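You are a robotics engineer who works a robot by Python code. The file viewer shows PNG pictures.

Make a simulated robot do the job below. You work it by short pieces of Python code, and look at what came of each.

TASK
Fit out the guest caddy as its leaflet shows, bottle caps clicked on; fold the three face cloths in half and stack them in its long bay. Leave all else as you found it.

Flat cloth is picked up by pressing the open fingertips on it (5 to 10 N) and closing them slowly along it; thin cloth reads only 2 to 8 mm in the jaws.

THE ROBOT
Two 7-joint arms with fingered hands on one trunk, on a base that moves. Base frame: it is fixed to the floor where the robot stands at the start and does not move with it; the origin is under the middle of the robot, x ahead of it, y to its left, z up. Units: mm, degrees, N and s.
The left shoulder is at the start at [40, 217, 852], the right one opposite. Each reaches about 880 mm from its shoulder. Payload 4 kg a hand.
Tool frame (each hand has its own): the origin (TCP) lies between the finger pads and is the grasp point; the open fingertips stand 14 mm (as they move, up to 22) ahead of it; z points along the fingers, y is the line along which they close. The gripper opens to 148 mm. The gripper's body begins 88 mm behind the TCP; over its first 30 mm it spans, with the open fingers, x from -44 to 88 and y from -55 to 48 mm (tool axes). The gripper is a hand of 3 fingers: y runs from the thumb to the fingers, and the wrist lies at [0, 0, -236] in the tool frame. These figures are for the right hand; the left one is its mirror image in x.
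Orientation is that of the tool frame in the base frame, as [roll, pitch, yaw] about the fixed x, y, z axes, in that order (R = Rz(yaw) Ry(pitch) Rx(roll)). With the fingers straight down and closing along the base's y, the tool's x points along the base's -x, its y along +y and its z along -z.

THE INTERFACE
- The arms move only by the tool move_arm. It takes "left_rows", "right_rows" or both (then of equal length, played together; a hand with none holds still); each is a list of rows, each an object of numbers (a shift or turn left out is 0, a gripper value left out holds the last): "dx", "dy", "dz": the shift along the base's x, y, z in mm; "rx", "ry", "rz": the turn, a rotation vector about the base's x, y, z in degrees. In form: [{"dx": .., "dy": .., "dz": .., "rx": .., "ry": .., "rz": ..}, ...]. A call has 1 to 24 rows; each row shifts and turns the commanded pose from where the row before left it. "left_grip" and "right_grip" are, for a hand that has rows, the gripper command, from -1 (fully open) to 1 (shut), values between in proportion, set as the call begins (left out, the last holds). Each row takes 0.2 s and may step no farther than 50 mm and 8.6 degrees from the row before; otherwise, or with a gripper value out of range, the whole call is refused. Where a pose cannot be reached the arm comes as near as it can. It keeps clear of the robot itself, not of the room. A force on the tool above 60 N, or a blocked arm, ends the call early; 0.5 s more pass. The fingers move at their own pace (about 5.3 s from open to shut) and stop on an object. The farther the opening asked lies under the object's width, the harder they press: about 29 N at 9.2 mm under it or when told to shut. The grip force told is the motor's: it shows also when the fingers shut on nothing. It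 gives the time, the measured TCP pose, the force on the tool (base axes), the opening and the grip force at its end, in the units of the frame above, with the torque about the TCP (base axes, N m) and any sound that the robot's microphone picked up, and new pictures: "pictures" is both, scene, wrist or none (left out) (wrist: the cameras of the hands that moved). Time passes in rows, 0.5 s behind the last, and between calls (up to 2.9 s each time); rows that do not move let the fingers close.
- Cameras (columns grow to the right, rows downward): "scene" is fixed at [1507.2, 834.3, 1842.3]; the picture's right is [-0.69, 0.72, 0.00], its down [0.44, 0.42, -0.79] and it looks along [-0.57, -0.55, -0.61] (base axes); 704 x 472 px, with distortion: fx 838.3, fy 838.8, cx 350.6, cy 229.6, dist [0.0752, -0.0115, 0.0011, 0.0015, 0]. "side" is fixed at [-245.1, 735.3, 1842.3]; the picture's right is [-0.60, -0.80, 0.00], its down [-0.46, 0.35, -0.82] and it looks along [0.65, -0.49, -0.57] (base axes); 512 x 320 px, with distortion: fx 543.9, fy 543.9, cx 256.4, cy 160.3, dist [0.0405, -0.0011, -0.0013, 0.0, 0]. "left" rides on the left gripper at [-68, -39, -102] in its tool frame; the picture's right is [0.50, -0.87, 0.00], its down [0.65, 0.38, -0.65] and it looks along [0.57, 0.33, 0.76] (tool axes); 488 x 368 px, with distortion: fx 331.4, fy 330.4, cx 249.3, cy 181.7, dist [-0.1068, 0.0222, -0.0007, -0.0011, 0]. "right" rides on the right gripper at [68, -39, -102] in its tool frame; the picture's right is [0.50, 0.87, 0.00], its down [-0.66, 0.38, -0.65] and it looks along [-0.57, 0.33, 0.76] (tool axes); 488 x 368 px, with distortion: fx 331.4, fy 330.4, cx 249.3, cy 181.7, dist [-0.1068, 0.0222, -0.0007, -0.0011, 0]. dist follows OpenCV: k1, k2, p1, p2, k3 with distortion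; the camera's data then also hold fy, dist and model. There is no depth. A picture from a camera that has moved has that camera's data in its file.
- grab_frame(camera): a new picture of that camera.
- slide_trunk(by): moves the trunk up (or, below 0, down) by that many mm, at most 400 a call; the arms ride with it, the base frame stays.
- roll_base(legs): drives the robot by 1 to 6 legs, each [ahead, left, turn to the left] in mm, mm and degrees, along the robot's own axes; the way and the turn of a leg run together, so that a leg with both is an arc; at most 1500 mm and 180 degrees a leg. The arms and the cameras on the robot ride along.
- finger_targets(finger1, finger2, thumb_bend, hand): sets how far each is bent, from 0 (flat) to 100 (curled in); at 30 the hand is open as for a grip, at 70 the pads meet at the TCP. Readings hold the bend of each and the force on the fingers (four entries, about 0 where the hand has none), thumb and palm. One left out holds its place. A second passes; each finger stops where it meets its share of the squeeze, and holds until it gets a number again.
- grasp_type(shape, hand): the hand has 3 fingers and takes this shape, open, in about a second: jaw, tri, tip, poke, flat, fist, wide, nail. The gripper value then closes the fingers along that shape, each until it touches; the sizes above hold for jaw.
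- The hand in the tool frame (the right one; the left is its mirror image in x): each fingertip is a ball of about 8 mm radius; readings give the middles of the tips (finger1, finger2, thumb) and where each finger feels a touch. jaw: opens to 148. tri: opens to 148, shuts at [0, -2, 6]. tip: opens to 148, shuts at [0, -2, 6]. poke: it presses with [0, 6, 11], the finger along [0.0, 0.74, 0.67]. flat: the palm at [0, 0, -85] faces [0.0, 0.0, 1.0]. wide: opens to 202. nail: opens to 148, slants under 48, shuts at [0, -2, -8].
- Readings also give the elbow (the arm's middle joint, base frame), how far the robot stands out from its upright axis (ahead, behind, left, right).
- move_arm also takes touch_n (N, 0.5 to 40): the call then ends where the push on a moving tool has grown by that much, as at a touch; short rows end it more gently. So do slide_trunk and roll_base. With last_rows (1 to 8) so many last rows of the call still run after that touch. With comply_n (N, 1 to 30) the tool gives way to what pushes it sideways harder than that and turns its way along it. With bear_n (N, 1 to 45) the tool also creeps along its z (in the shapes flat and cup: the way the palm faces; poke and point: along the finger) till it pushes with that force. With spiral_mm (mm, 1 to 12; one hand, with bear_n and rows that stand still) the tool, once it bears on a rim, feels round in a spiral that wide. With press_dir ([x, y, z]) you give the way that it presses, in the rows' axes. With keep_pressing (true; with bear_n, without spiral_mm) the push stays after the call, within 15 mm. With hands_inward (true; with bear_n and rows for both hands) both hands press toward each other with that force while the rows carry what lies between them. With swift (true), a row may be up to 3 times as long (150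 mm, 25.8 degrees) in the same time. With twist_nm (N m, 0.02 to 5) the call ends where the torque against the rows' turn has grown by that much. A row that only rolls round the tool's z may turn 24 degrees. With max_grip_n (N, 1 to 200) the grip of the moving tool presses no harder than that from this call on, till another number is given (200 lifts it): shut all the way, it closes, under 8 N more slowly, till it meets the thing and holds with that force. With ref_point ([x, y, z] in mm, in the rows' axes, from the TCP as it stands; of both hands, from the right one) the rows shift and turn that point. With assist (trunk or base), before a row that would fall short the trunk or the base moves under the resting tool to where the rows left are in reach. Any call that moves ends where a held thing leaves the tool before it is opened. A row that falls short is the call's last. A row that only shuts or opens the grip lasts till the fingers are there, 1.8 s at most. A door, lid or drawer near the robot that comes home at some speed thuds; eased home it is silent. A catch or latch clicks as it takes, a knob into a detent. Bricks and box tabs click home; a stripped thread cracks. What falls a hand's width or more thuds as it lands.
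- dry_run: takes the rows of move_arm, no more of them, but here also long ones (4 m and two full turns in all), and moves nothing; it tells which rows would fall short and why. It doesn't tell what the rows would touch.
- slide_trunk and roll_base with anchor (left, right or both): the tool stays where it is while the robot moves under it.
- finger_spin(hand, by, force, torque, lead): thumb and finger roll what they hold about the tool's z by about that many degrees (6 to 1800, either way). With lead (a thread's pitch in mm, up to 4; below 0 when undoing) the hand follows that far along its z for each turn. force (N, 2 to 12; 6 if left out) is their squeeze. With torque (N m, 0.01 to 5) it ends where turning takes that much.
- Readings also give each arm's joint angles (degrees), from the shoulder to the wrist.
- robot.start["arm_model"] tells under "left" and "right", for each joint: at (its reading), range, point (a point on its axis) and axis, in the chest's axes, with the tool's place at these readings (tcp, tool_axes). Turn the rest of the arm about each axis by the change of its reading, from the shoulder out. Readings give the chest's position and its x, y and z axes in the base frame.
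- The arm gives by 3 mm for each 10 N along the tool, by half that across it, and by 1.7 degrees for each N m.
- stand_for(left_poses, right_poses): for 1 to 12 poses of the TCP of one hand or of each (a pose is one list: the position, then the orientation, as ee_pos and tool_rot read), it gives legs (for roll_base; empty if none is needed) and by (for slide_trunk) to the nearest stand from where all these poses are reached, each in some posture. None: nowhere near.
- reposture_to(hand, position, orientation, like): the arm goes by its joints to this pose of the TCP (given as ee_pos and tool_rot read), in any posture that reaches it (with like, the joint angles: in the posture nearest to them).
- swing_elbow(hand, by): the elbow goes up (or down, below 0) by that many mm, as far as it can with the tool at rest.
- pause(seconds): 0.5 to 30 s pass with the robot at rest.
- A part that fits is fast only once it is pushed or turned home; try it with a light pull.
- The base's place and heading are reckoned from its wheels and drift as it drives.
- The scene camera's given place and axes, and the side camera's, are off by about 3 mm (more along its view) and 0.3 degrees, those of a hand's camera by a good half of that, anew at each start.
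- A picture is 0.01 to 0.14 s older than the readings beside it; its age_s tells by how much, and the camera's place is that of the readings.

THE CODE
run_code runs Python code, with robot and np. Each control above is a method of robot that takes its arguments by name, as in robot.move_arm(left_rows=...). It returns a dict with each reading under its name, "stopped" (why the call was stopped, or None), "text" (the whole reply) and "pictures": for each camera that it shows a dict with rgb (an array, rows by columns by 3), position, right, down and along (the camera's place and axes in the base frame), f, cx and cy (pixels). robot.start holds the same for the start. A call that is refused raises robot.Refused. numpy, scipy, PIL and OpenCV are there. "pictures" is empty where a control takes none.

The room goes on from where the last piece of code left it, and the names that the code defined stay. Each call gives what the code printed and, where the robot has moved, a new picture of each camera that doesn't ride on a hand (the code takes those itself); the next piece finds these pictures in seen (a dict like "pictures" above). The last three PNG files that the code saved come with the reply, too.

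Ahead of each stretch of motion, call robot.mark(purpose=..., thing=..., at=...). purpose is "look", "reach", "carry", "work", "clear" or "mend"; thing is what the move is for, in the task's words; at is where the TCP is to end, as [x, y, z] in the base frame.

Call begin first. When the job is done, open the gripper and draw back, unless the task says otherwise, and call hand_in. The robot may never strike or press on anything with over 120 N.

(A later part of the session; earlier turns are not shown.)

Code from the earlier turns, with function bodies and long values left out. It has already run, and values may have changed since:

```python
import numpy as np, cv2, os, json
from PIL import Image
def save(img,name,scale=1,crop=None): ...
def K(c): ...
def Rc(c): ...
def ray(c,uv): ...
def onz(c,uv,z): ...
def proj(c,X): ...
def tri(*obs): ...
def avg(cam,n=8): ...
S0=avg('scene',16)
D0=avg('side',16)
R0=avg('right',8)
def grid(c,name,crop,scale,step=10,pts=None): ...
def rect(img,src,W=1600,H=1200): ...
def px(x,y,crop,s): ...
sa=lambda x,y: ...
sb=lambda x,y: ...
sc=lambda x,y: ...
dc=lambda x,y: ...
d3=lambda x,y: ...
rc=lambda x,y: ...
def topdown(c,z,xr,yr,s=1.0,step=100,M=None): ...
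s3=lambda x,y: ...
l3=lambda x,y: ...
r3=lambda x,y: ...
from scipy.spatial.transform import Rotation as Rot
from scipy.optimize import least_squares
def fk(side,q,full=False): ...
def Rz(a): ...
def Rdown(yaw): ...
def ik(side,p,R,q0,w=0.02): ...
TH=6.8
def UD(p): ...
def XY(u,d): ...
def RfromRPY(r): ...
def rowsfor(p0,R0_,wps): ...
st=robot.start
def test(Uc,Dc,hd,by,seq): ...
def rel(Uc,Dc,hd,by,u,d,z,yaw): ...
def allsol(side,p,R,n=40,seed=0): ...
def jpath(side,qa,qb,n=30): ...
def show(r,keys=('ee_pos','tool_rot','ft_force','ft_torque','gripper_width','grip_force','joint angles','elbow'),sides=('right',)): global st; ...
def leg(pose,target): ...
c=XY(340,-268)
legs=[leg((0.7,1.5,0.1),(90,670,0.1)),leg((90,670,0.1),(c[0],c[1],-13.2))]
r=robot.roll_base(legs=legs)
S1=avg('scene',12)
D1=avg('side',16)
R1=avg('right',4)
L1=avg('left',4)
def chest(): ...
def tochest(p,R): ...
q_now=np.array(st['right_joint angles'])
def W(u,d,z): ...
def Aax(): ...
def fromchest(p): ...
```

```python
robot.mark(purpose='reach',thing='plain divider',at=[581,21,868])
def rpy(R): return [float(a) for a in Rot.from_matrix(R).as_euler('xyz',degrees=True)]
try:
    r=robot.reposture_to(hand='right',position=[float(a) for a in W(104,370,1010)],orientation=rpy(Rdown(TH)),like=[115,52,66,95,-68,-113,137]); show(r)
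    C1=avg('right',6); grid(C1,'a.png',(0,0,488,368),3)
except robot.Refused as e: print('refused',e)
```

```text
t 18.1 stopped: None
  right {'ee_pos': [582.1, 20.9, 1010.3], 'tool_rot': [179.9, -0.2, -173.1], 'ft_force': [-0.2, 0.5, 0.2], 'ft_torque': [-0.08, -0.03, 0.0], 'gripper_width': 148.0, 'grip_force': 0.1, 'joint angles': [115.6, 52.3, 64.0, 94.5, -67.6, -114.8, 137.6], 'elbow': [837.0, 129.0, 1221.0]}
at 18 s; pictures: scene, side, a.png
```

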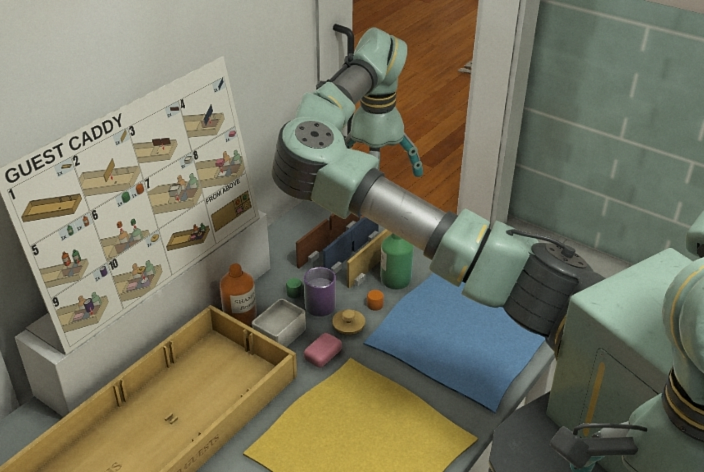

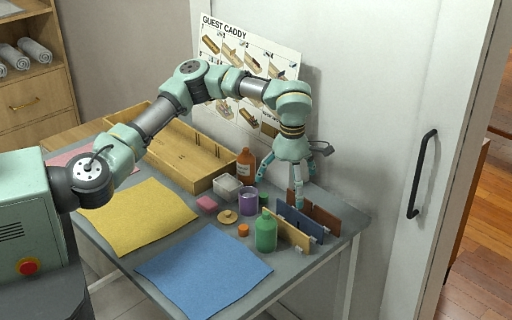

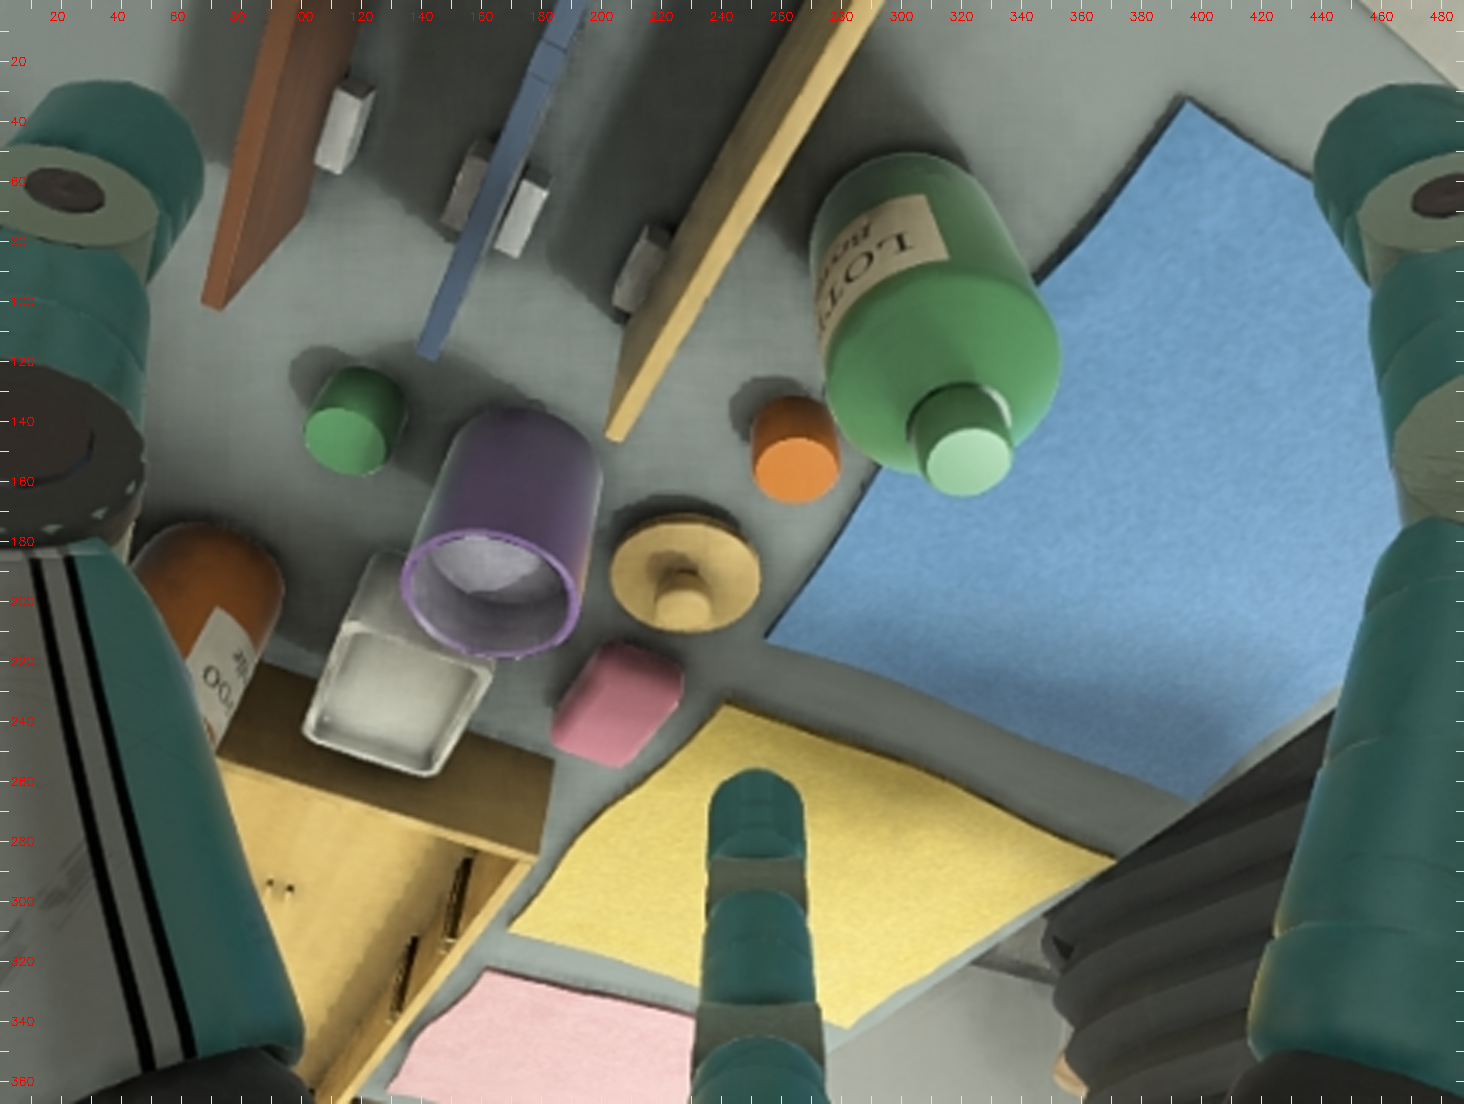

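```python
c1=lambda x,y:(C1,px(x,y,(0,0),3)); d8=lambda x,y:(D1,px(x,y,(180,135),8))
for c,n in ((S0,'S'),(S1,'S'),(D0,'D'),(D1,'D'),(R0,'H0'),(R1,'H1'),(C1,'H1')): c['id']=n
R0['tool']=(np.array(robot.start['right_ee_pos']),RfromRPY(robot.start['right_tool_rot']))
OB={
'yel nb':[sa(1022,1209),dc(762,884),c1(724,702)],
'blu fb':[sa(1110,1107),dc(838,930),c1(765,637)],
'yel fb':[sb(52,815),dc(436,604),c1(508,932)],
'yel nf':[sb(992,755),dc(204,1177),c1(1116,860)],
'blu ff':[sb(1061,651),d3(402,806)],
'blu nb':[sb(840,66),rc(1395,572),c1(1186,95),d8(752,1083)],
'pink nb':[dc(351,562),c1(484,967)],
'cad top nf':[sa(636,1181),dc(727,650),c1(536,860)],
'cad bot nf':[sc(1482,487),dc(735,743),c1(555,761)],
'obot':[sa(213,571),dc(1091,412)],
'gbot':[sa(1353,316),d8(689,626),c1(969,461)],
'ocap':[sa(1193,768),d8(508,736),c1(796,470)],
'gcap':[sa(623,685),d8(669,481),rc(428,932),c1(347,441)],
'jar':[sa(805,646),d8(548,456),rc(622,1131),c1(491,594)],
'knob':[sa(1005,899),d8(379,620),rc(869,1053),c1(682,603)],
'soap':[sa(828,1135),dc(820,785)],
'dish':[sa(515,927),dc(966,644),c1(398,699)],
'tan far':[sa(1003,538),d8(668,578),rc(742,1003),c1(614,440)],
'tan near':[sa(1373,226),rc(1015,621),d8(1036,822)],
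'tan near bot':[rc(1015,382),d8(1027,958)],
'blue far':[sa(836,456),d8(779,506),rc(517,959),c1(427,357)],
'blue near':[sa(1211,157),rc(735,542),d8(1148,738)],
'blue near bot':[rc(766,307),d8(1137,878)],
'brown far':[sa(645,403),d8(864,425),rc(278,933),c1(212,306)],
'brown near':[sa(1080,74),rc(451,419),d8(1287,684)],
'brown near bot':[rc(515,183),d8(1272,820)],
'table nb':[sa(748,68),r3(148,403),d8(1535,660)],
'tab':[sc(857,692),dc(641,467)],
'slot1 back':[sc(590,512),dc(751,302)],
'slot2 back':[sc(840,320),dc(890,388)],
'shelf n':[sa(430,205),dc(1398,472)],
'shelf f':[sc(278,422),dc(710,88)],
'leaf top n':[(S0,(222.5,56)),d3(905,160)],
}
def perturb(c,v,frame=None):
    # v: 3 shift (camera axes, mm), 3 rot (camera axes, deg)
    c2=dict(c); R=Rc(c); c2['position']=np.array(c['position'])+R.T@v[:3]
    R2=Rot.from_rotvec(np.radians(v[3:6])).as_matrix().T@R
    c2['right'],c2['down'],c2['along']=R2; return c2
def shiftcam(c,v,ctr=np.array([800.,0,850])):
    c2=dict(c); Q=Rot.from_rotvec(np.radians(v[3:6])).as_matrix()
    c2['position']=Q@(np.array(c['position'])-ctr)+ctr+v[:3]; R2=Rc(c)@Q.T
    c2['right'],c2['down'],c2['along']=R2; return c2
# frame of the solution = the robot's present reckoned frame; G maps the start frame into it
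def fix(c,x):
    i=c.get('id','H1')
    if i=='S': return shiftcam(perturb(c,x[0:6]),x[18:24])
    if i=='D': return shiftcam(perturb(c,x[6:12]),x[18:24])
    if i=='H0': return shiftcam(perturb(c,x[12:18]),x[18:24])
    return perturb(c,x[12:18])
SIG=np.array([3,3,5,.3,.3,.3]*2+[1.7,1.7,2.5,.17,.17,.17]+[15,15,1.5,.15,.15,1.0])
def BA(OB,extra=None,x0=None):
    names=list(OB); X0=np.array([tri(*OB[n])[0] for n in names])
    def f(z):
        x=z[:24]; X=z[24:].reshape(-1,3); res=[x/SIG]; cache={}
        for n,P_ in zip(names,X):
            for c,uv in OB[n]:
                if id(c) not in cache: cache[id(c)]=fix(c,x)
                res.append((proj(cache[id(c)],P_)[0]-uv)/(0.4 if c['id'] in 'SD' else 0.6))
        if extra: res.append(extra(x,dict(zip(names,X))))
        return np.concatenate(res)
    s=least_squares(f,np.r_[np.zeros(24) if x0 is None else x0,X0.ravel()],loss='soft_l1')
    return s.x[:24],dict(zip(names,s.x[24:].reshape(-1,3))),s
xc,PT,s=BA(OB)
print(xc.reshape(4,6).round(2), np.sqrt(np.mean(s.fun**2)))
for n in PT: print(n,PT[n].round(1),UD(PT[n]),[float(np.linalg.norm(proj(fix(c,xc),PT[n])[0]-uv).round(1)) for c,uv in OB[n]])
```

```text
[[ 1.06 -0.55 -0.16  0.09  0.2  -0.05]
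 [-0.08  0.21 -0.95 -0.02 -0.    0.04]
 [-0.42  0.04  0.53  0.02 -0.03  0.04]
 [ 8.73  8.98  0.1  -0.04 -0.03  0.83]] 0.556277609003782
yel nb [797.3 169.  824.8] [335.3 248.4] [0.2, 0.6, 0.6]
blu fb [756.2 159.3 822.7] [293.3 253.2] [0.1, 0.5, 0.5]
yel fb [1046.7  189.8  824.3] [585.4 257.4] [0.1, 0.2, 0.0]
yel nf [780.9 420.8 823.2] [348.7  -3.5] [0.3, 0.4, 0.3]
blu ff [722.2 408.5 823.2] [289.    1.7] [0.3, 0.7]
blu nb [508.1 122.2 822.5] [ 42.5 260.7] [0.4, 0.4, 0.5, 0.7]
pink nb [1105.9  202.3  819.7] [645.6 251.9] [0.2, 0.2]
cad top nf [886.1 132.3 873.6] [419.1 295.4] [0.4, 0.6, 1.5]
cad bot nf [887.  132.1 819.7] [420.  295.7] [0.3, 0.7, 0.0]
obot [861.3 -39.6 938.5] [374.  463.2] [0.1, 0.2]
gbot [592.3  87.9 937.1] [122.1 304.7] [0.5, 0.3, 0.2]
ocap [668.9 105.2 843.1] [200.2 296.5] [0.2, 0.2, 0.1]
gcap [748.5 -22.3 842.8] [264.2 432.6] [0.3, 0.2, 0.1, 0.2]
jar [739.9  37.3 886.8] [262.7 372.4] [0.0, 0.2, 0.2, 0.3]
knob [740.3 108.1 847. ] [271.4 302.1] [0.2, 0.8, 0.4, 0.5]
soap [821.6 128.2 838.8] [354.6 291.8] [0.2, 0.4]
dish [840.6  40.5 860.5] [363.  381.1] [0.4, 0.5, 1.1]
tan far [669.8  38.6 880.9] [193.2 362.8] [0.3, 0.6, 0.5, 0.6]
tan near [501.9  16.3 880.9] [ 23.8 365. ] [0.1, 0.2, 0.2]
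tan near bot [501.3  15.9 819.8] [ 23.2 365.5] [0.1, 0.1]
blue far [676.9 -16.  881.2] [193.7 417.9] [0.2, 0.3, 0.4, 0.4]
blue near [508.9 -38.4 880.4] [ 24.4 420.2] [0.1, 0.2, 0.5]
blue near bot [508.6 -38.7 819.4] [ 23.9 420.5] [0.1, 0.1]
brown far [696.3 -69.1 881.1] [206.8 472.9] [0.1, 0.5, 0.1, 0.3]
brown near [504.2 -94.2 879.8] [ 13.1 475.1] [0.4, 0.3, 0.4]
brown near bot [503.4 -95.1 819.1] [ 12.1 475.9] [0.1, 0.1]
table nb [ 509.  -228.7  817.5] [  1.9 609.2] [0.0, 0.2, 0.3]
tab [1082.6   63.4  828.6] [606.1 387.1] [0.1, 0.2]
slot1 back [1115.5  -19.   872. ] [628.9 472.8] [0.0, 0.1]
slot2 back [1013.8  -32.2  871.6] [526.4 473.9] [0.0, 0.0]
shelf n [ 735.6 -104.4  948.8] [241.6 512.6] [0.2, 0.5]
shelf f [1187.9  -45.3  947.1] [697.7 507.5] [0.0, 0.1]
leaf top n [ 760.9 -152.8 1248.7] [261.  563.6] [0.1, 0.1]
at 18 s; pictures: none, as the robot has not moved
```

```python
TH=7.55; eU=np.array([np.cos(np.radians(TH)),np.sin(np.radians(TH))]); eD=np.array([eU[1],-eU[0]])
O=np.array([886.1,132.3])-414*eU-309*eD
def UDm():  # map coords (U,-D,z) -> base
    M=np.eye(4); M[:2,0]=eU; M[:2,1]=-eD; M[:2,3]=O; return M
def tmap(c,z,ur,dr,s=4,step=10,name=None,x=None):
    im=topdown(fix(c,xc if x is None else x),z,ur,(-dr[1],-dr[0]),s,0,UDm())
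    # rows: top = small D (front). add grid
    if step:
        ov=im.copy()
        for g in np.arange(np.ceil(ur[0]/step)*step,ur[1],step):
            a=int(round((g-ur[0])*s)); cv2.line(ov,(a,0),(a,im.shape[0]),(255,255,255),1)
        for g in np.arange(np.ceil(dr[0]/step)*step,dr[1],step):
            a=int(round((g-dr[0])*s)); cv2.line(ov,(0,a),(im.shape[1],a),(255,255,255),1)
        im=cv2.addWeighted(im,.8,ov,.2,0)
        k=max(1,int(np.ceil(36/(step*s))))
        for g in np.arange(np.ceil(ur[0]/step/k)*step*k,ur[1],step*k): cv2.putText(im,str(int(g)),(int((g-ur[0])*s)+1,12),0,0.4,(255,0,0),1)
        for g in np.arange(np.ceil(dr[0]/step/k)*step*k,dr[1],step*k): cv2.putText(im,str(int(g)),(1,int((g-dr[0])*s)-1),0,0.4,(255,0,0),1)
    if name: Image.fromarray(im).save(name)
    return im
for n in PT: print(n,UD(PT[n]),PT[n][2].round(1))
tmap(C1,880.7,(60,300),(270,510),5,10,'a.png')
tmap(S0,872,(400,720),(290,510),5,10,'b.png')
tmap(D1,872,(400,950),(290,510),3,10,'c.png');
```

```text
yel nb [330.8 260.9] 824.8
blu fb [288.8 265.2] 822.7
yel fb [580.8 273.1] 824.3
yel nf [347.6   9.2] 823.2
blu ff [287.8  13.6] 823.2
blu nb [ 38.  269.4] 822.5
pink nb [641.1 268.5] 819.7
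cad top nf [414. 309.] 873.6
cad bot nf [414.9 309.3] 819.7
obot [366.8 476.2] 938.5
gbot [116.9 314.4] 937.1
ocap [195.1 307.3] 843.1
gcap [257.3 444.1] 842.8
jar [256.6 383.9] 886.8
knob [266.2 313.8] 847.0
soap [349.5 304.6] 838.8
dish [356.8 394. ] 860.5
tan far [187.3 373.4] 880.9
tan near [ 17.9 373.5] 880.9
tan near bot [ 17.2 373.9] 819.8
blue far [187.1 428.5] 881.2
blue near [ 17.7 428.7] 880.4
blue near bot [ 17.3 428.9] 819.4
brown far [199.4 483.7] 881.1
brown near [  5.7 483.4] 879.8
brown near bot [  4.7 484.2] 819.1
table nb [ -7.3 617.3] 817.5
tab [599.8 403.1] 828.6
slot1 back [621.5 489.1] 872.0
slot2 back [519.  488.9] 871.6
shelf n [233.7 523.9] 948.8
shelf f [689.9 524.8] 947.1
leaf top n [252.4 575.1] 1248.7
at 18 s; pictures: a.png, b.png, c.png
```

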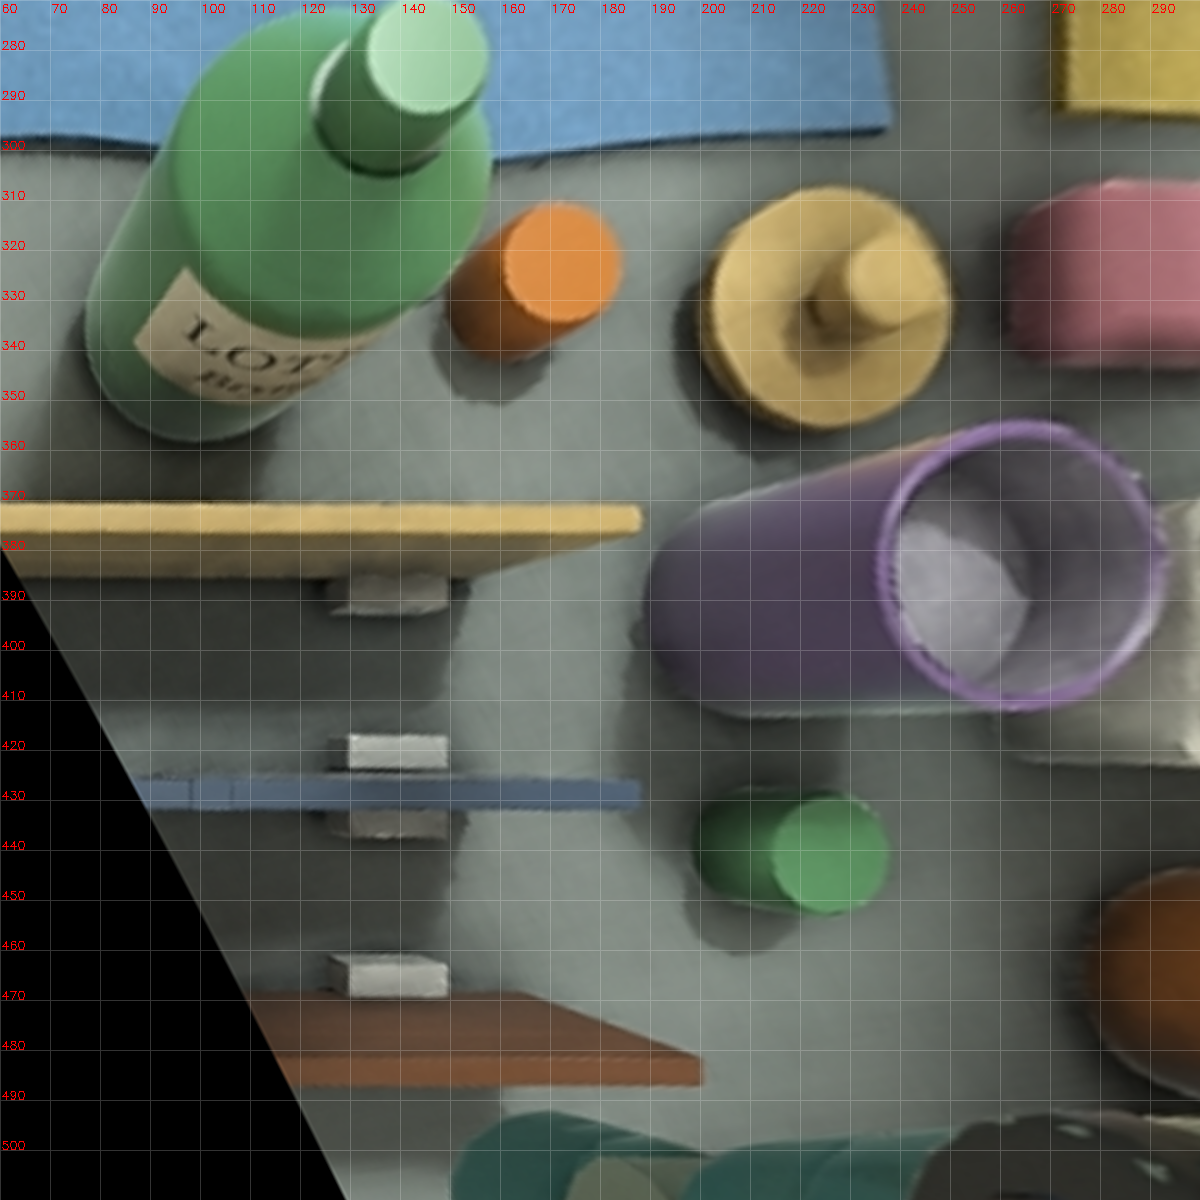

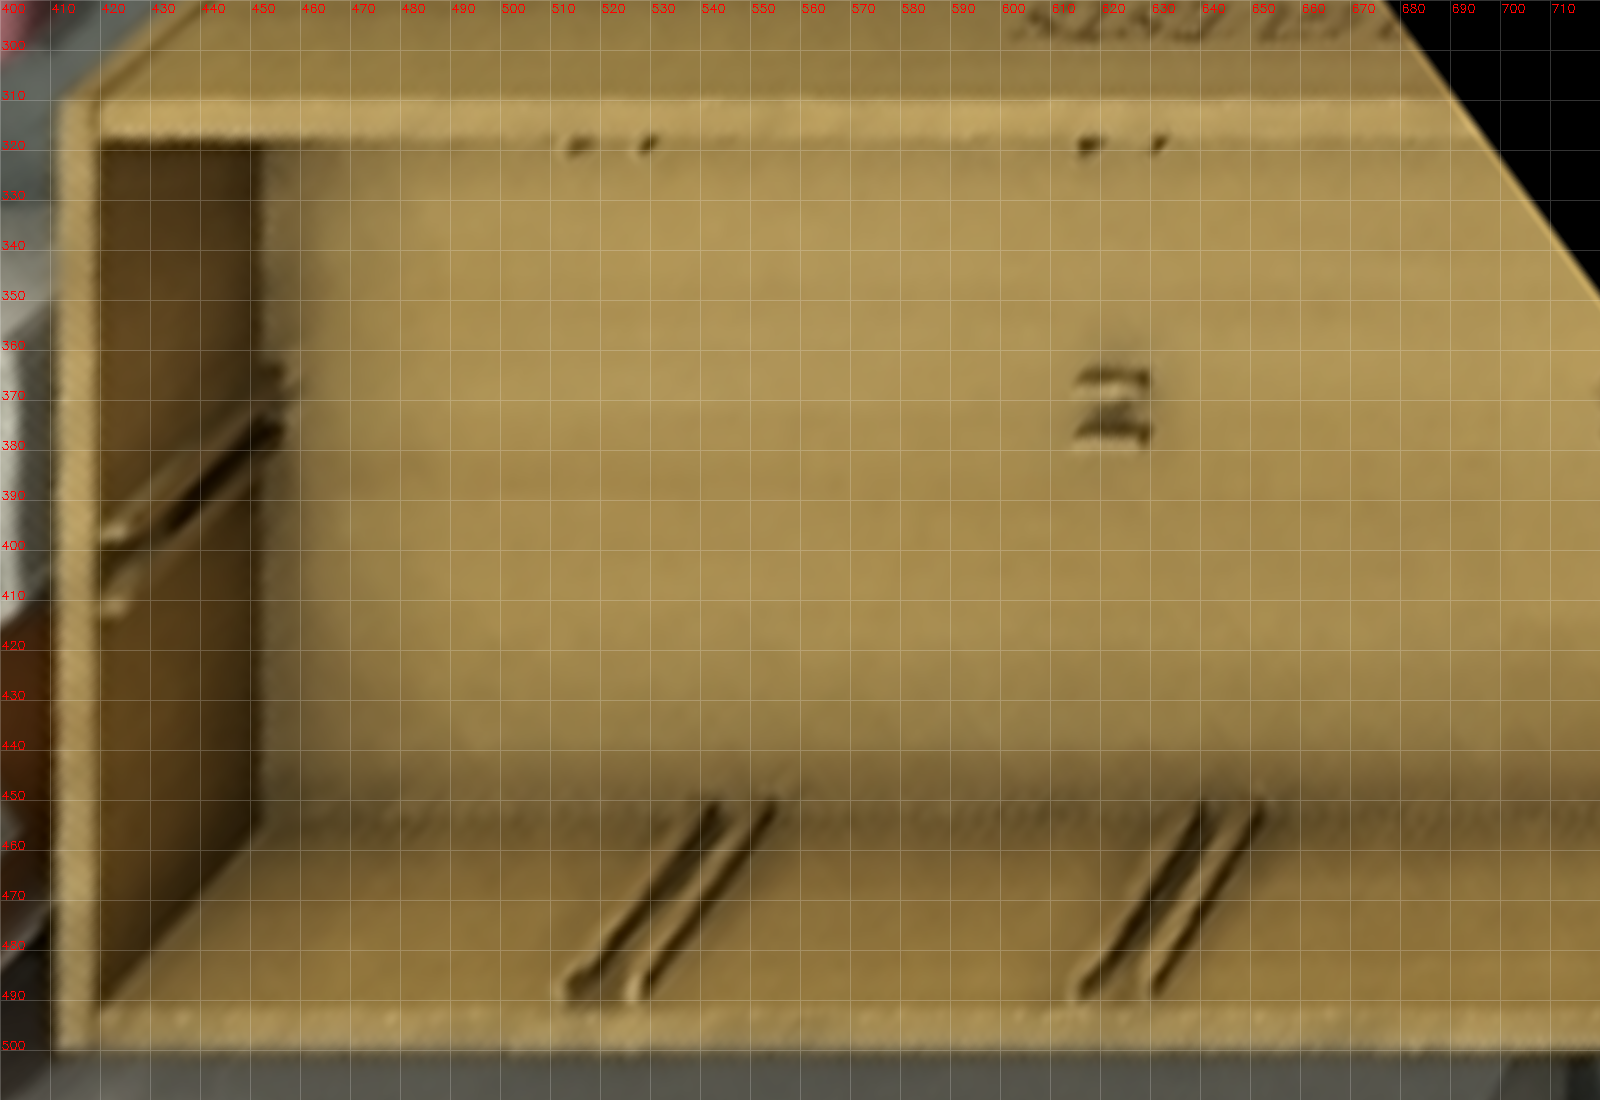

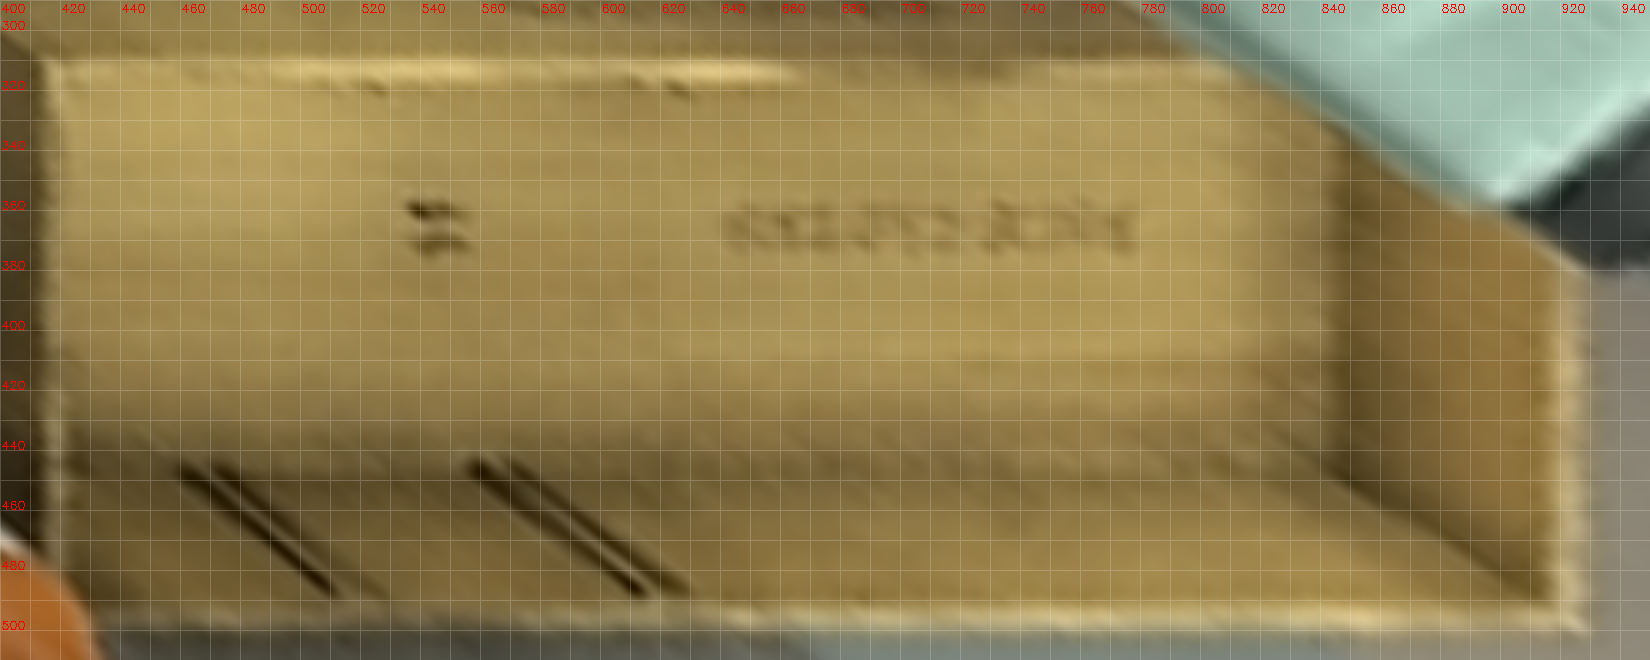

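```python
from scipy.spatial.transform import Slerp
from scipy.ndimage import gaussian_filter1d
def pose(side='right'): return np.array(st[side+'_ee_pos'],float),RfromRPY(st[side+'_tool_rot'])
def RD(yaw): return Rdown(yaw+TH)
def G(w): return float(np.clip(1-2*w/148,-1,1))
def mkrows(wps,side='right',n=None,v=40,vr=7.5,rnd=12,start=None,ease=0.6):
    """wps: list of (pos,R); corners are rounded; eased speed; each turn between waypoints < 180 deg"""
    p0,R0_=start or pose(side); ps=[p0]+[np.array(w[0],float) for w in wps]; Rs=[R0_]+[w[1] for w in wps]
    cost=[max(np.linalg.norm(b-a)/v,np.degrees(Rot.from_matrix(Rb@Ra.T).magnitude())/vr,1e-4) for a,b,Ra,Rb in zip(ps,ps[1:],Rs,Rs[1:])]
    s=np.r_[0,np.cumsum(cost)]; N=600; ss=np.linspace(0,s[-1],N)
    Pp=np.stack([np.interp(ss,s,np.array(ps)[:,k]) for k in range(3)],1)
    if len(wps)>1 and rnd:
        L=np.linalg.norm(np.diff(Pp,axis=0),axis=1).sum(); sg=max(rnd/L*N,.5); m=min(int(4*sg)+1,N-2)
        ext=np.vstack([2*Pp[0]-Pp[m:0:-1],Pp,2*Pp[-1]-Pp[-2:-m-2:-1]]); Pp=gaussian_filter1d(ext,sg,axis=0)[m:-m]; Pp[0]=ps[0];Pp[-1]=ps[-1]
    sl=Slerp(s,Rot.from_matrix(np.array(Rs)))
    if n is None: n=int(min(24,max(2,np.ceil(s[-1])+2)))
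    wgt=np.ones(n)
    if n>=4: wgt[0]=wgt[-1]=1-ease; wgt[1]=wgt[-2]=1-ease/3
    t=np.cumsum(wgt)/wgt.sum()*s[-1]; t[-1]=s[-1]
    out=[(np.array([np.interp(a,ss,Pp[:,k]) for k in range(3)]),sl(a).as_matrix()) for a in t]
    return rowsfor(p0,R0_,out)
LOG=[]
def tool_yaw(R): return (np.degrees(np.arctan2(-R[0,1],R[1,1]))-TH+180)%360-180
def rep(r,side='right',more=()):
    global st
    st={**st,**{k:v for k,v in r.items() if k not in('pictures','text')}}; LOG.append({k:v for k,v in r.items() if k!='pictures'})
    print('t',r.get('time_s'),'stopped:',r['stopped'])
    for s in ([side] if side!='both' else ['left','right']):
        p,R=pose(s)
        print(' ',s,'UDz',UD(p),p[2],'yaw %.1f'%tool_yaw(R),'zaxis(U,D)',np.degrees([R[:2,2]@eU,R[:2,2]@eD]).round(1),'F',r.get(s+'_ft_force'),'T',r.get(s+'_ft_torque'),'w',r.get(s+'_gripper_width'),'gf',r.get(s+'_grip_force'),'q',r.get(s+'_joint angles'))
        for k in more: print('    ',k,r.get(s+'_'+k))
    for k,v in r.items():
        if k not in robot.start and k not in('pictures','text'): print('  ',k,':',v)
    return r
def go(wps,side='right',grip=None,n=None,v=40,vr=7.5,rnd=12,more=(),dry=True,tail=0,ease=0.6,**kw):
    rows=mkrows(wps,side,n,v,vr,rnd,ease=ease)+[{'dz':0.}]*tail
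    if dry:
        d=robot.dry_run(**{side+'_rows':rows})
        if 'fall short' in d['text'] and 'would fall short' in d['text']: print('DRY:',d['text']); raise RuntimeError('dry run falls short')
    a={side+'_rows':rows}
    if grip is not None: a[side+'_grip']=G(grip)
    return rep(robot.move_arm(**a,**kw),side,more)
def shot(name=None,n=4,side='right'):
    c=avg(side,n); c['id']='H1'; c['tool']=pose(side)
    if name: grid(c,name,(0,0,488,368),3)
    return c
print(robot.dry_run(right_rows=mkrows([(W(102.6,370,906),RD(0))],n=22))['text'])
robot.mark(purpose='reach',thing='plain divider',at=[float(a) for a in W(102.6,370,869)])
go([(W(102.6,370,906),RD(0))],grip=36,n=21,more=('fingertips','bend'))
C2=shot('a.png')
tmap(C2,880.7,(60,260),(290,450),5,10,'b.png');
```

```text
every row is in reach
right fingertips at the last pose, as now bent (base frame): [[510.0, 63.0, 900.0], [651.0, 81.0, 900.0], [597.0, -50.0, 900.0]]
t 22.6 stopped: None
  right UDz [102.8 370.2] 905.8 yaw -0.2 zaxis(U,D) [0.1 0.2] F [0.3, 0.0, 0.4] T [0.01, 0.06, 0.01] w 35.6 gf 0.1 q [103.3, 53.5, 84.0, 101.6, -65.1, -101.2, 126.0]
     fingertips [[22.0, 12.9, 6.1], [-22.2, 13.3, 5.8], [-0.4, -25.1, 5.9]]
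     bend [60.0, 60.0, 60.0]
   right joints allow a turn about the tool's z of : [50.0, -340.0]
at 23 s; pictures: scene, side, a.png, b.png
```

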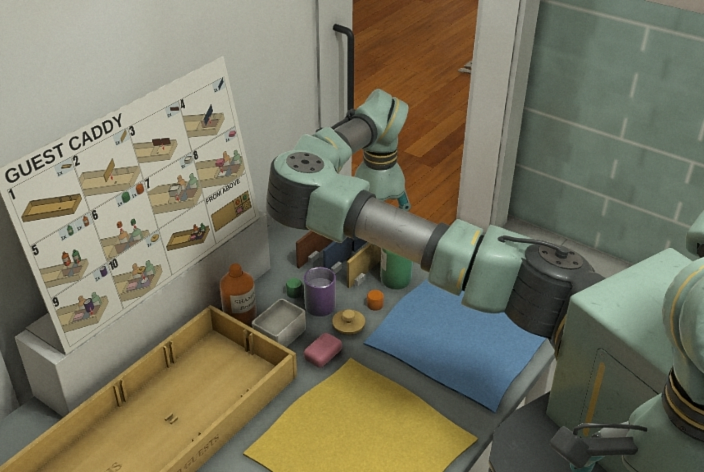

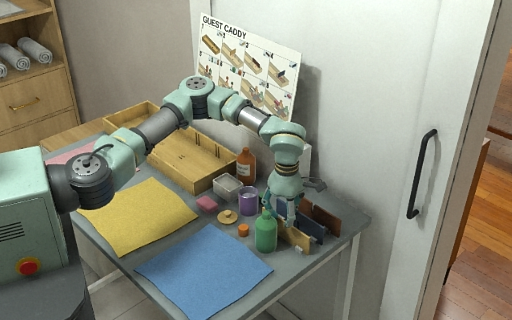

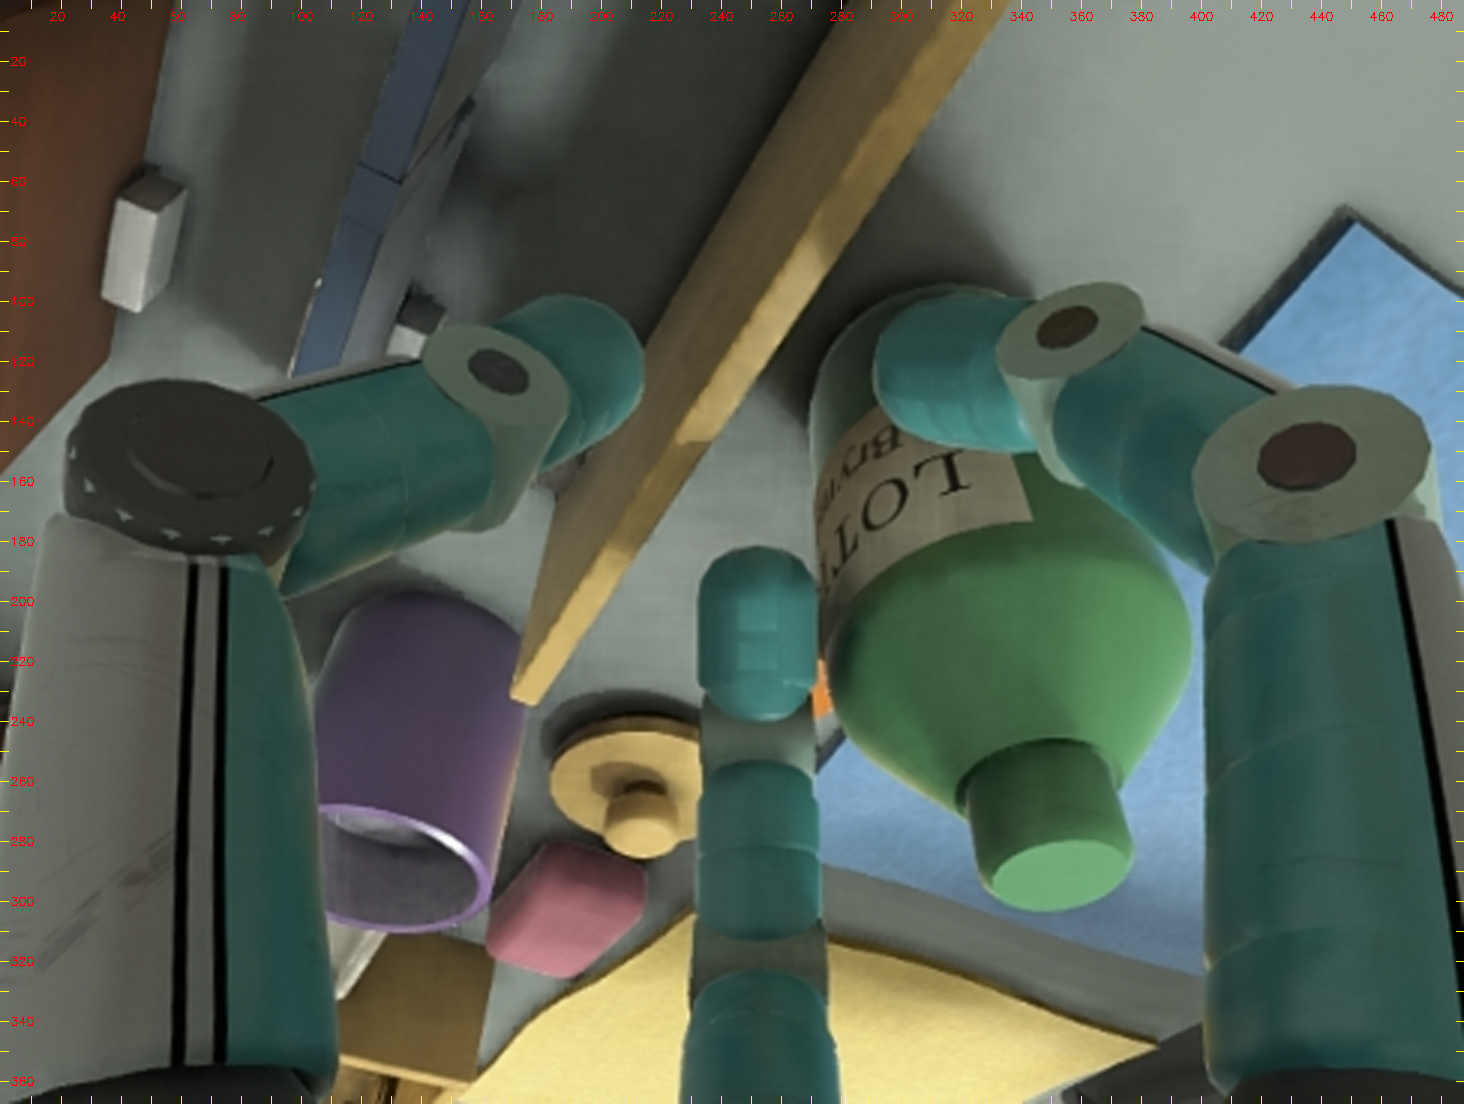

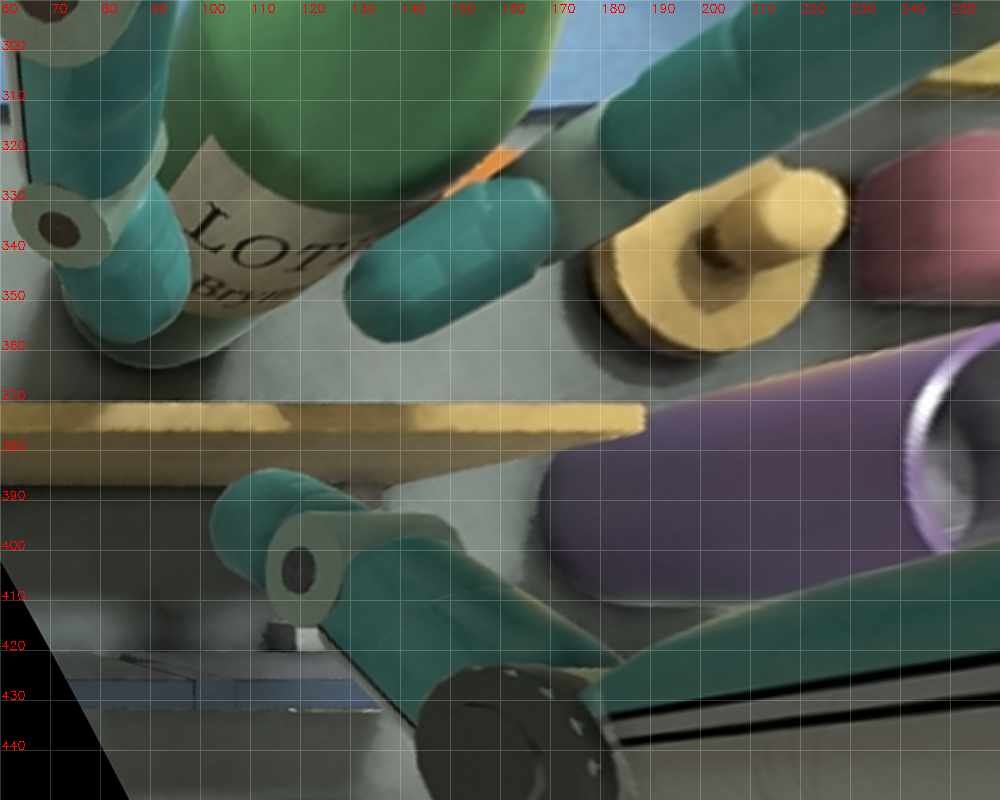

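```python
def totool(c,uv,side='right'):
    p,R=c['tool']; o,d=ray(fix(c,xc),uv); return R.T@(o-p),R.T@d
def fingerpt(c,uv,ang,off):
    o,d=totool(c,uv); e=np.array([np.cos(np.radians(ang)),np.sin(np.radians(ang)),0]); n=np.array([-e[1],e[0],0]); 
    if n@o<0: n=-n
    t=(off-n@o)/(n@d); X=o+t*d; return round(X@e,1),round(X[2],1)
q3=lambda x,y:px(x,y,(0,0),3)
for off in (9,10,11):
  print(off,'f1 distal',fingerpt(C2,q3(1067,326),30,off),'mid',fingerpt(C2,q3(1306,456),30,off),'thumb distal',fingerpt(C2,q3(498,371),-90,off),'mid',fingerpt(C2,q3(200,458),-90,off))
p,R=C2['tool']; print(proj(fix(C2,xc),[p+R@np.array(t) for t in st['right_fingertips']])*3+1)
C1['tool']=(np.array([582.1,20.9,1010.3]),RfromRPY([179.9,-0.2,-173.1]))
print('open: thumb distal',fingerpt(C1,q3(65,190),-90,9),'mid',fingerpt(C1,q3(20,440),-90,10))
p,R=C1['tool']; print(proj(fix(C1,xc),[p+R@np.array(t) for t in robot.start['right_fingertips']])*3+1)
```

```text
9 f1 distal (np.float64(42.8), np.float64(-10.7)) mid (np.float64(54.4), np.float64(-41.8)) thumb distal (np.float64(35.5), np.float64(-13.8)) mid (np.float64(54.3), np.float64(-42.0))
10 f1 distal (np.float64(42.7), np.float64(-12.3)) mid (np.float64(54.1), np.float64(-42.8)) thumb distal (np.float64(35.6), np.float64(-15.3)) mid (np.float64(54.1), np.float64(-43.0))
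11 f1 distal (np.float64(42.6), np.float64(-13.8)) mid (np.float64(53.9), np.float64(-43.8)) thumb distal (np.float64(35.6), np.float64(-16.8)) mid (np.float64(53.8), np.float64(-44.0))
[[927.73831141 377.97709368]
 [754.90125732 598.93192836]
 [578.90293078 381.49840834]]
open: thumb distal (np.float64(78.6), np.float64(-15.7)) mid (np.float64(65.2), np.float64(-48.0))
[[1379.60018907  178.45689022]
 [ 753.48240933  812.41145885]
 [ 120.82249957  169.27704017]]
at 23 s; pictures: none, as the robot has not moved
```

```python
r=go([(W(103,370,871),RD(0))],n=8,touch_n=5,more=('finger forces',))
if r['stopped'] is None:
    r=rep(robot.move_arm(right_rows=[{'dz':0}]*2,right_grip=1),more=('fingertips','finger forces','bend'))
C3=shot('a.png')
tmap(C3,880.7,(60,260),(290,450),5,10,'b.png');
```

```text
t 24.7 stopped: None
  right UDz [102.9 369.9] 871.3 yaw -0.2 zaxis(U,D) [-0.2 -0.2] F [0.0, 0.4, 0.4] T [-0.07, -0.01, 0.01] w 35.6 gf 0.0 q [99.7, 54.1, 90.9, 101.5, -64.9, -96.2, 123.8]
     finger forces [0.1, 0.0, 0.0, 0.0, 0.1, 0.1]
   right joints allow a turn about the tool's z of : [50.0, -340.0]
t 26.7 stopped: None
  right UDz [102.8 370.1] 870.6 yaw -0.2 zaxis(U,D) [-0.2 -0.2] F [0.2, 0.3, 0.5] T [-0.04, 0.04, 0.02] w 8.0 gf 29.2 q [99.6, 54.2, 91.0, 101.4, -64.9, -96.0, 123.8]
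     fingertips [[4.7, 5.5, 2.8], [-4.0, 4.6, 4.1], [0.0, -11.1, 4.4]]
     finger forces [0.0, 0.0, 0.0, 0.0, 26.2, 0.0]
     bend [71.0, 71.0, 67.0]
   left_mean force : [-0.19, 0.45, 0.04]
   right_mean force : [0.05, 0.22, 0.63]
   right_touch : [None, None, [0.4, -5.9, 4.9]]
   right joints allow a turn about the tool's z of : [50.0, -340.0]
at 27 s; pictures: scene, side, a.png, b.png
```

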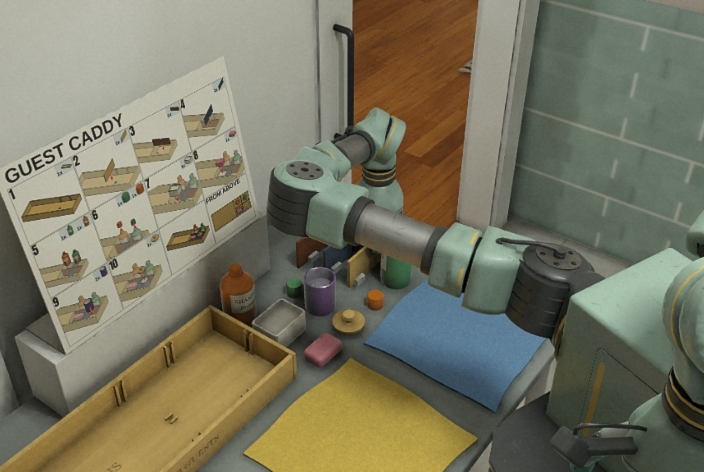

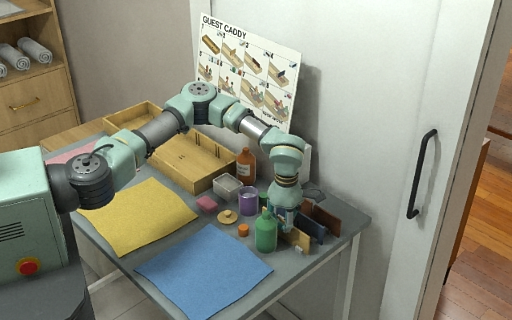

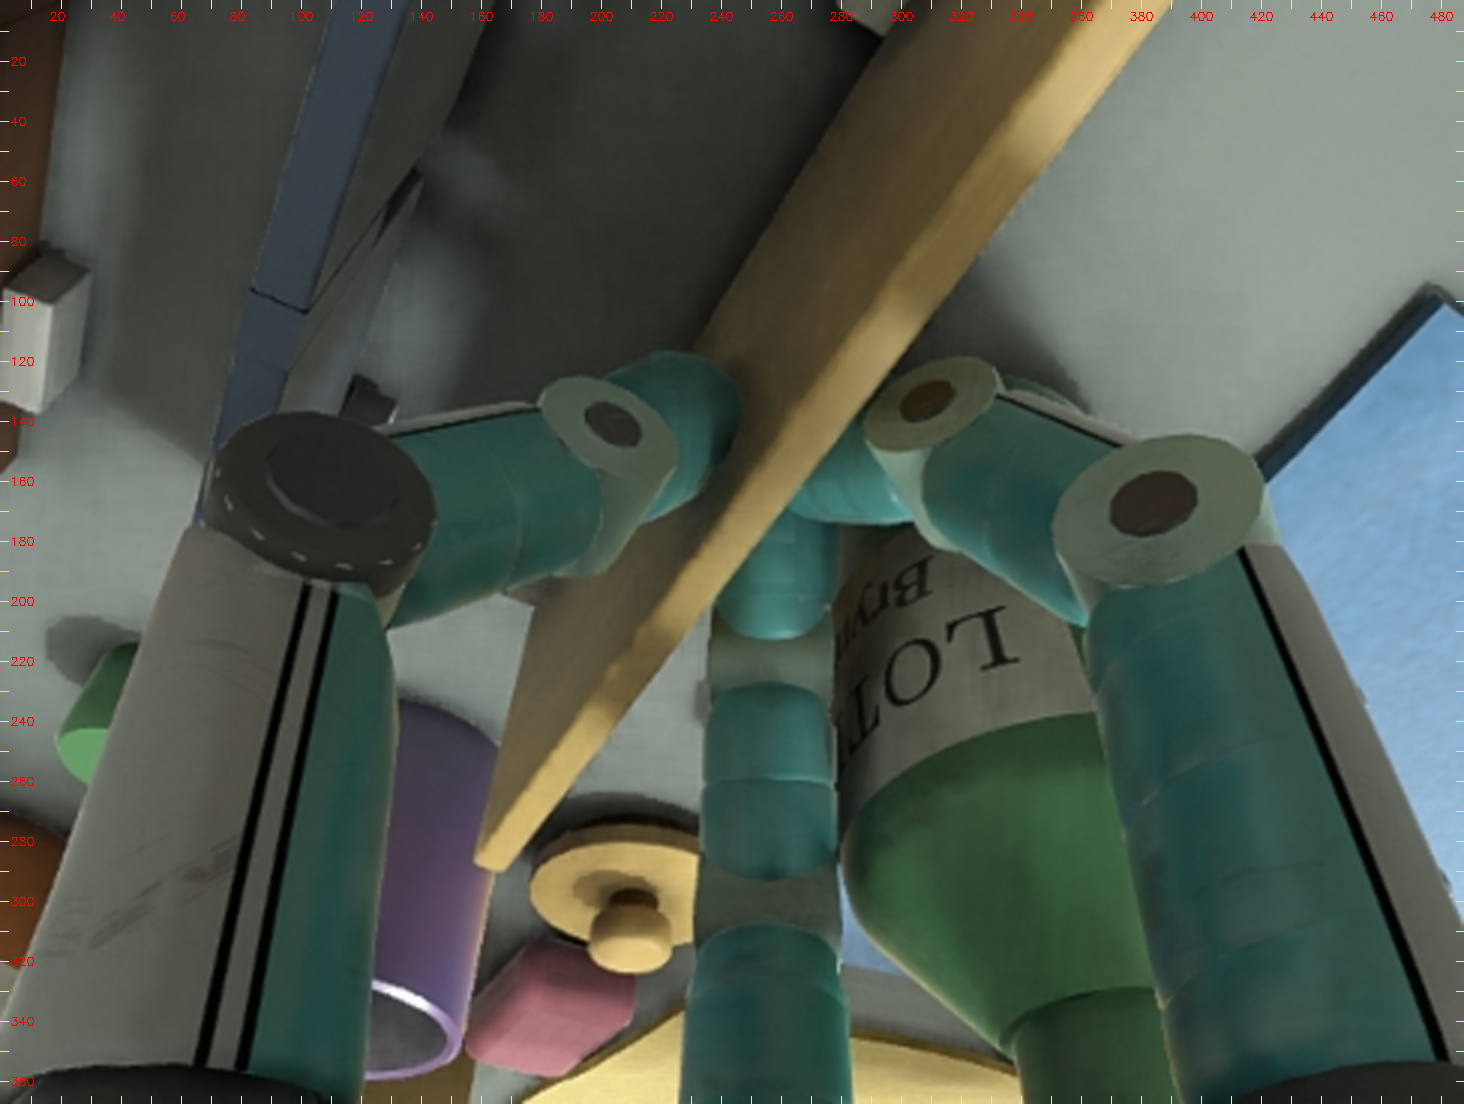

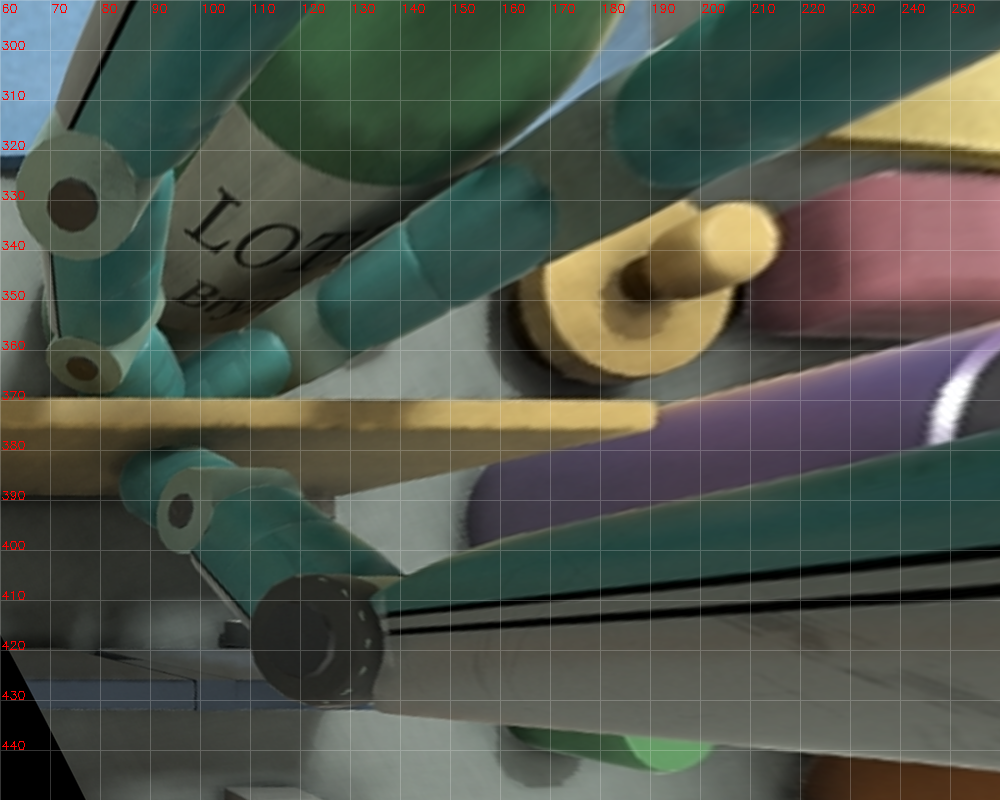

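```python
robot.mark(purpose='carry',thing='plain divider',at=[float(a) for a in W(618.3,404,878)])
r=go([(W(102.8,370,935),RD(0))],n=5)
r=go([(W(102.8,372,1002),RD(0)),(W(200,385,1012),RD(15)),(W(520,400,1005),RD(80)),(W(618.3,404,985),RD(90)),(W(618.3,404,945),RD(90))],n=22,rnd=15,more=('fingertips','elbow'))
C4=shot('a.png')
S2=avg('scene',8);S2['id']='S';D2=avg('side',8);D2['id']='D'
grid(S2,'b.png',(60,260,300,472),6)
grid(D2,'c.png',(120,70,280,200),9)
```

```text
t 28.2 stopped: None
  right UDz [102.5 370. ] 934.8 yaw 0.4 zaxis(U,D) [ 0.4 -0.1] F [0.0, 0.2, -0.5] T [-0.03, 0.02, 0.0] w 8.0 gf 28.5 q [106.3, 53.2, 78.2, 100.6, -65.8, -105.7, 128.3]
   right_touch : [None, None, [-0.6, -7.0, 4.5]]
   right joints allow a turn about the tool's z of : [40.0, -340.0]
t 33.1 stopped: None
  right UDz [619.2 403.9] 946.2 yaw 89.7 zaxis(U,D) [0.3 0.3] F [0.2, 0.6, 0.3] T [-0.11, 0.05, 0.01] w 8.0 gf 29.2 q [97.2, 1.8, 88.7, 77.2, -59.2, -112.9, 117.9]
     fingertips [[5.3, 4.3, 4.3], [-4.0, 4.6, 4.1], [0.0, -11.1, 4.4]]
     elbow [1076.0, 346.0, 1169.0]
   right_touch : [None, None, [-0.3, -5.7, 4.3]]
   right joints allow a turn about the tool's z of : [50.0, -330.0]
at 33 s; pictures: scene, side, a.png, b.png, c.png
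```

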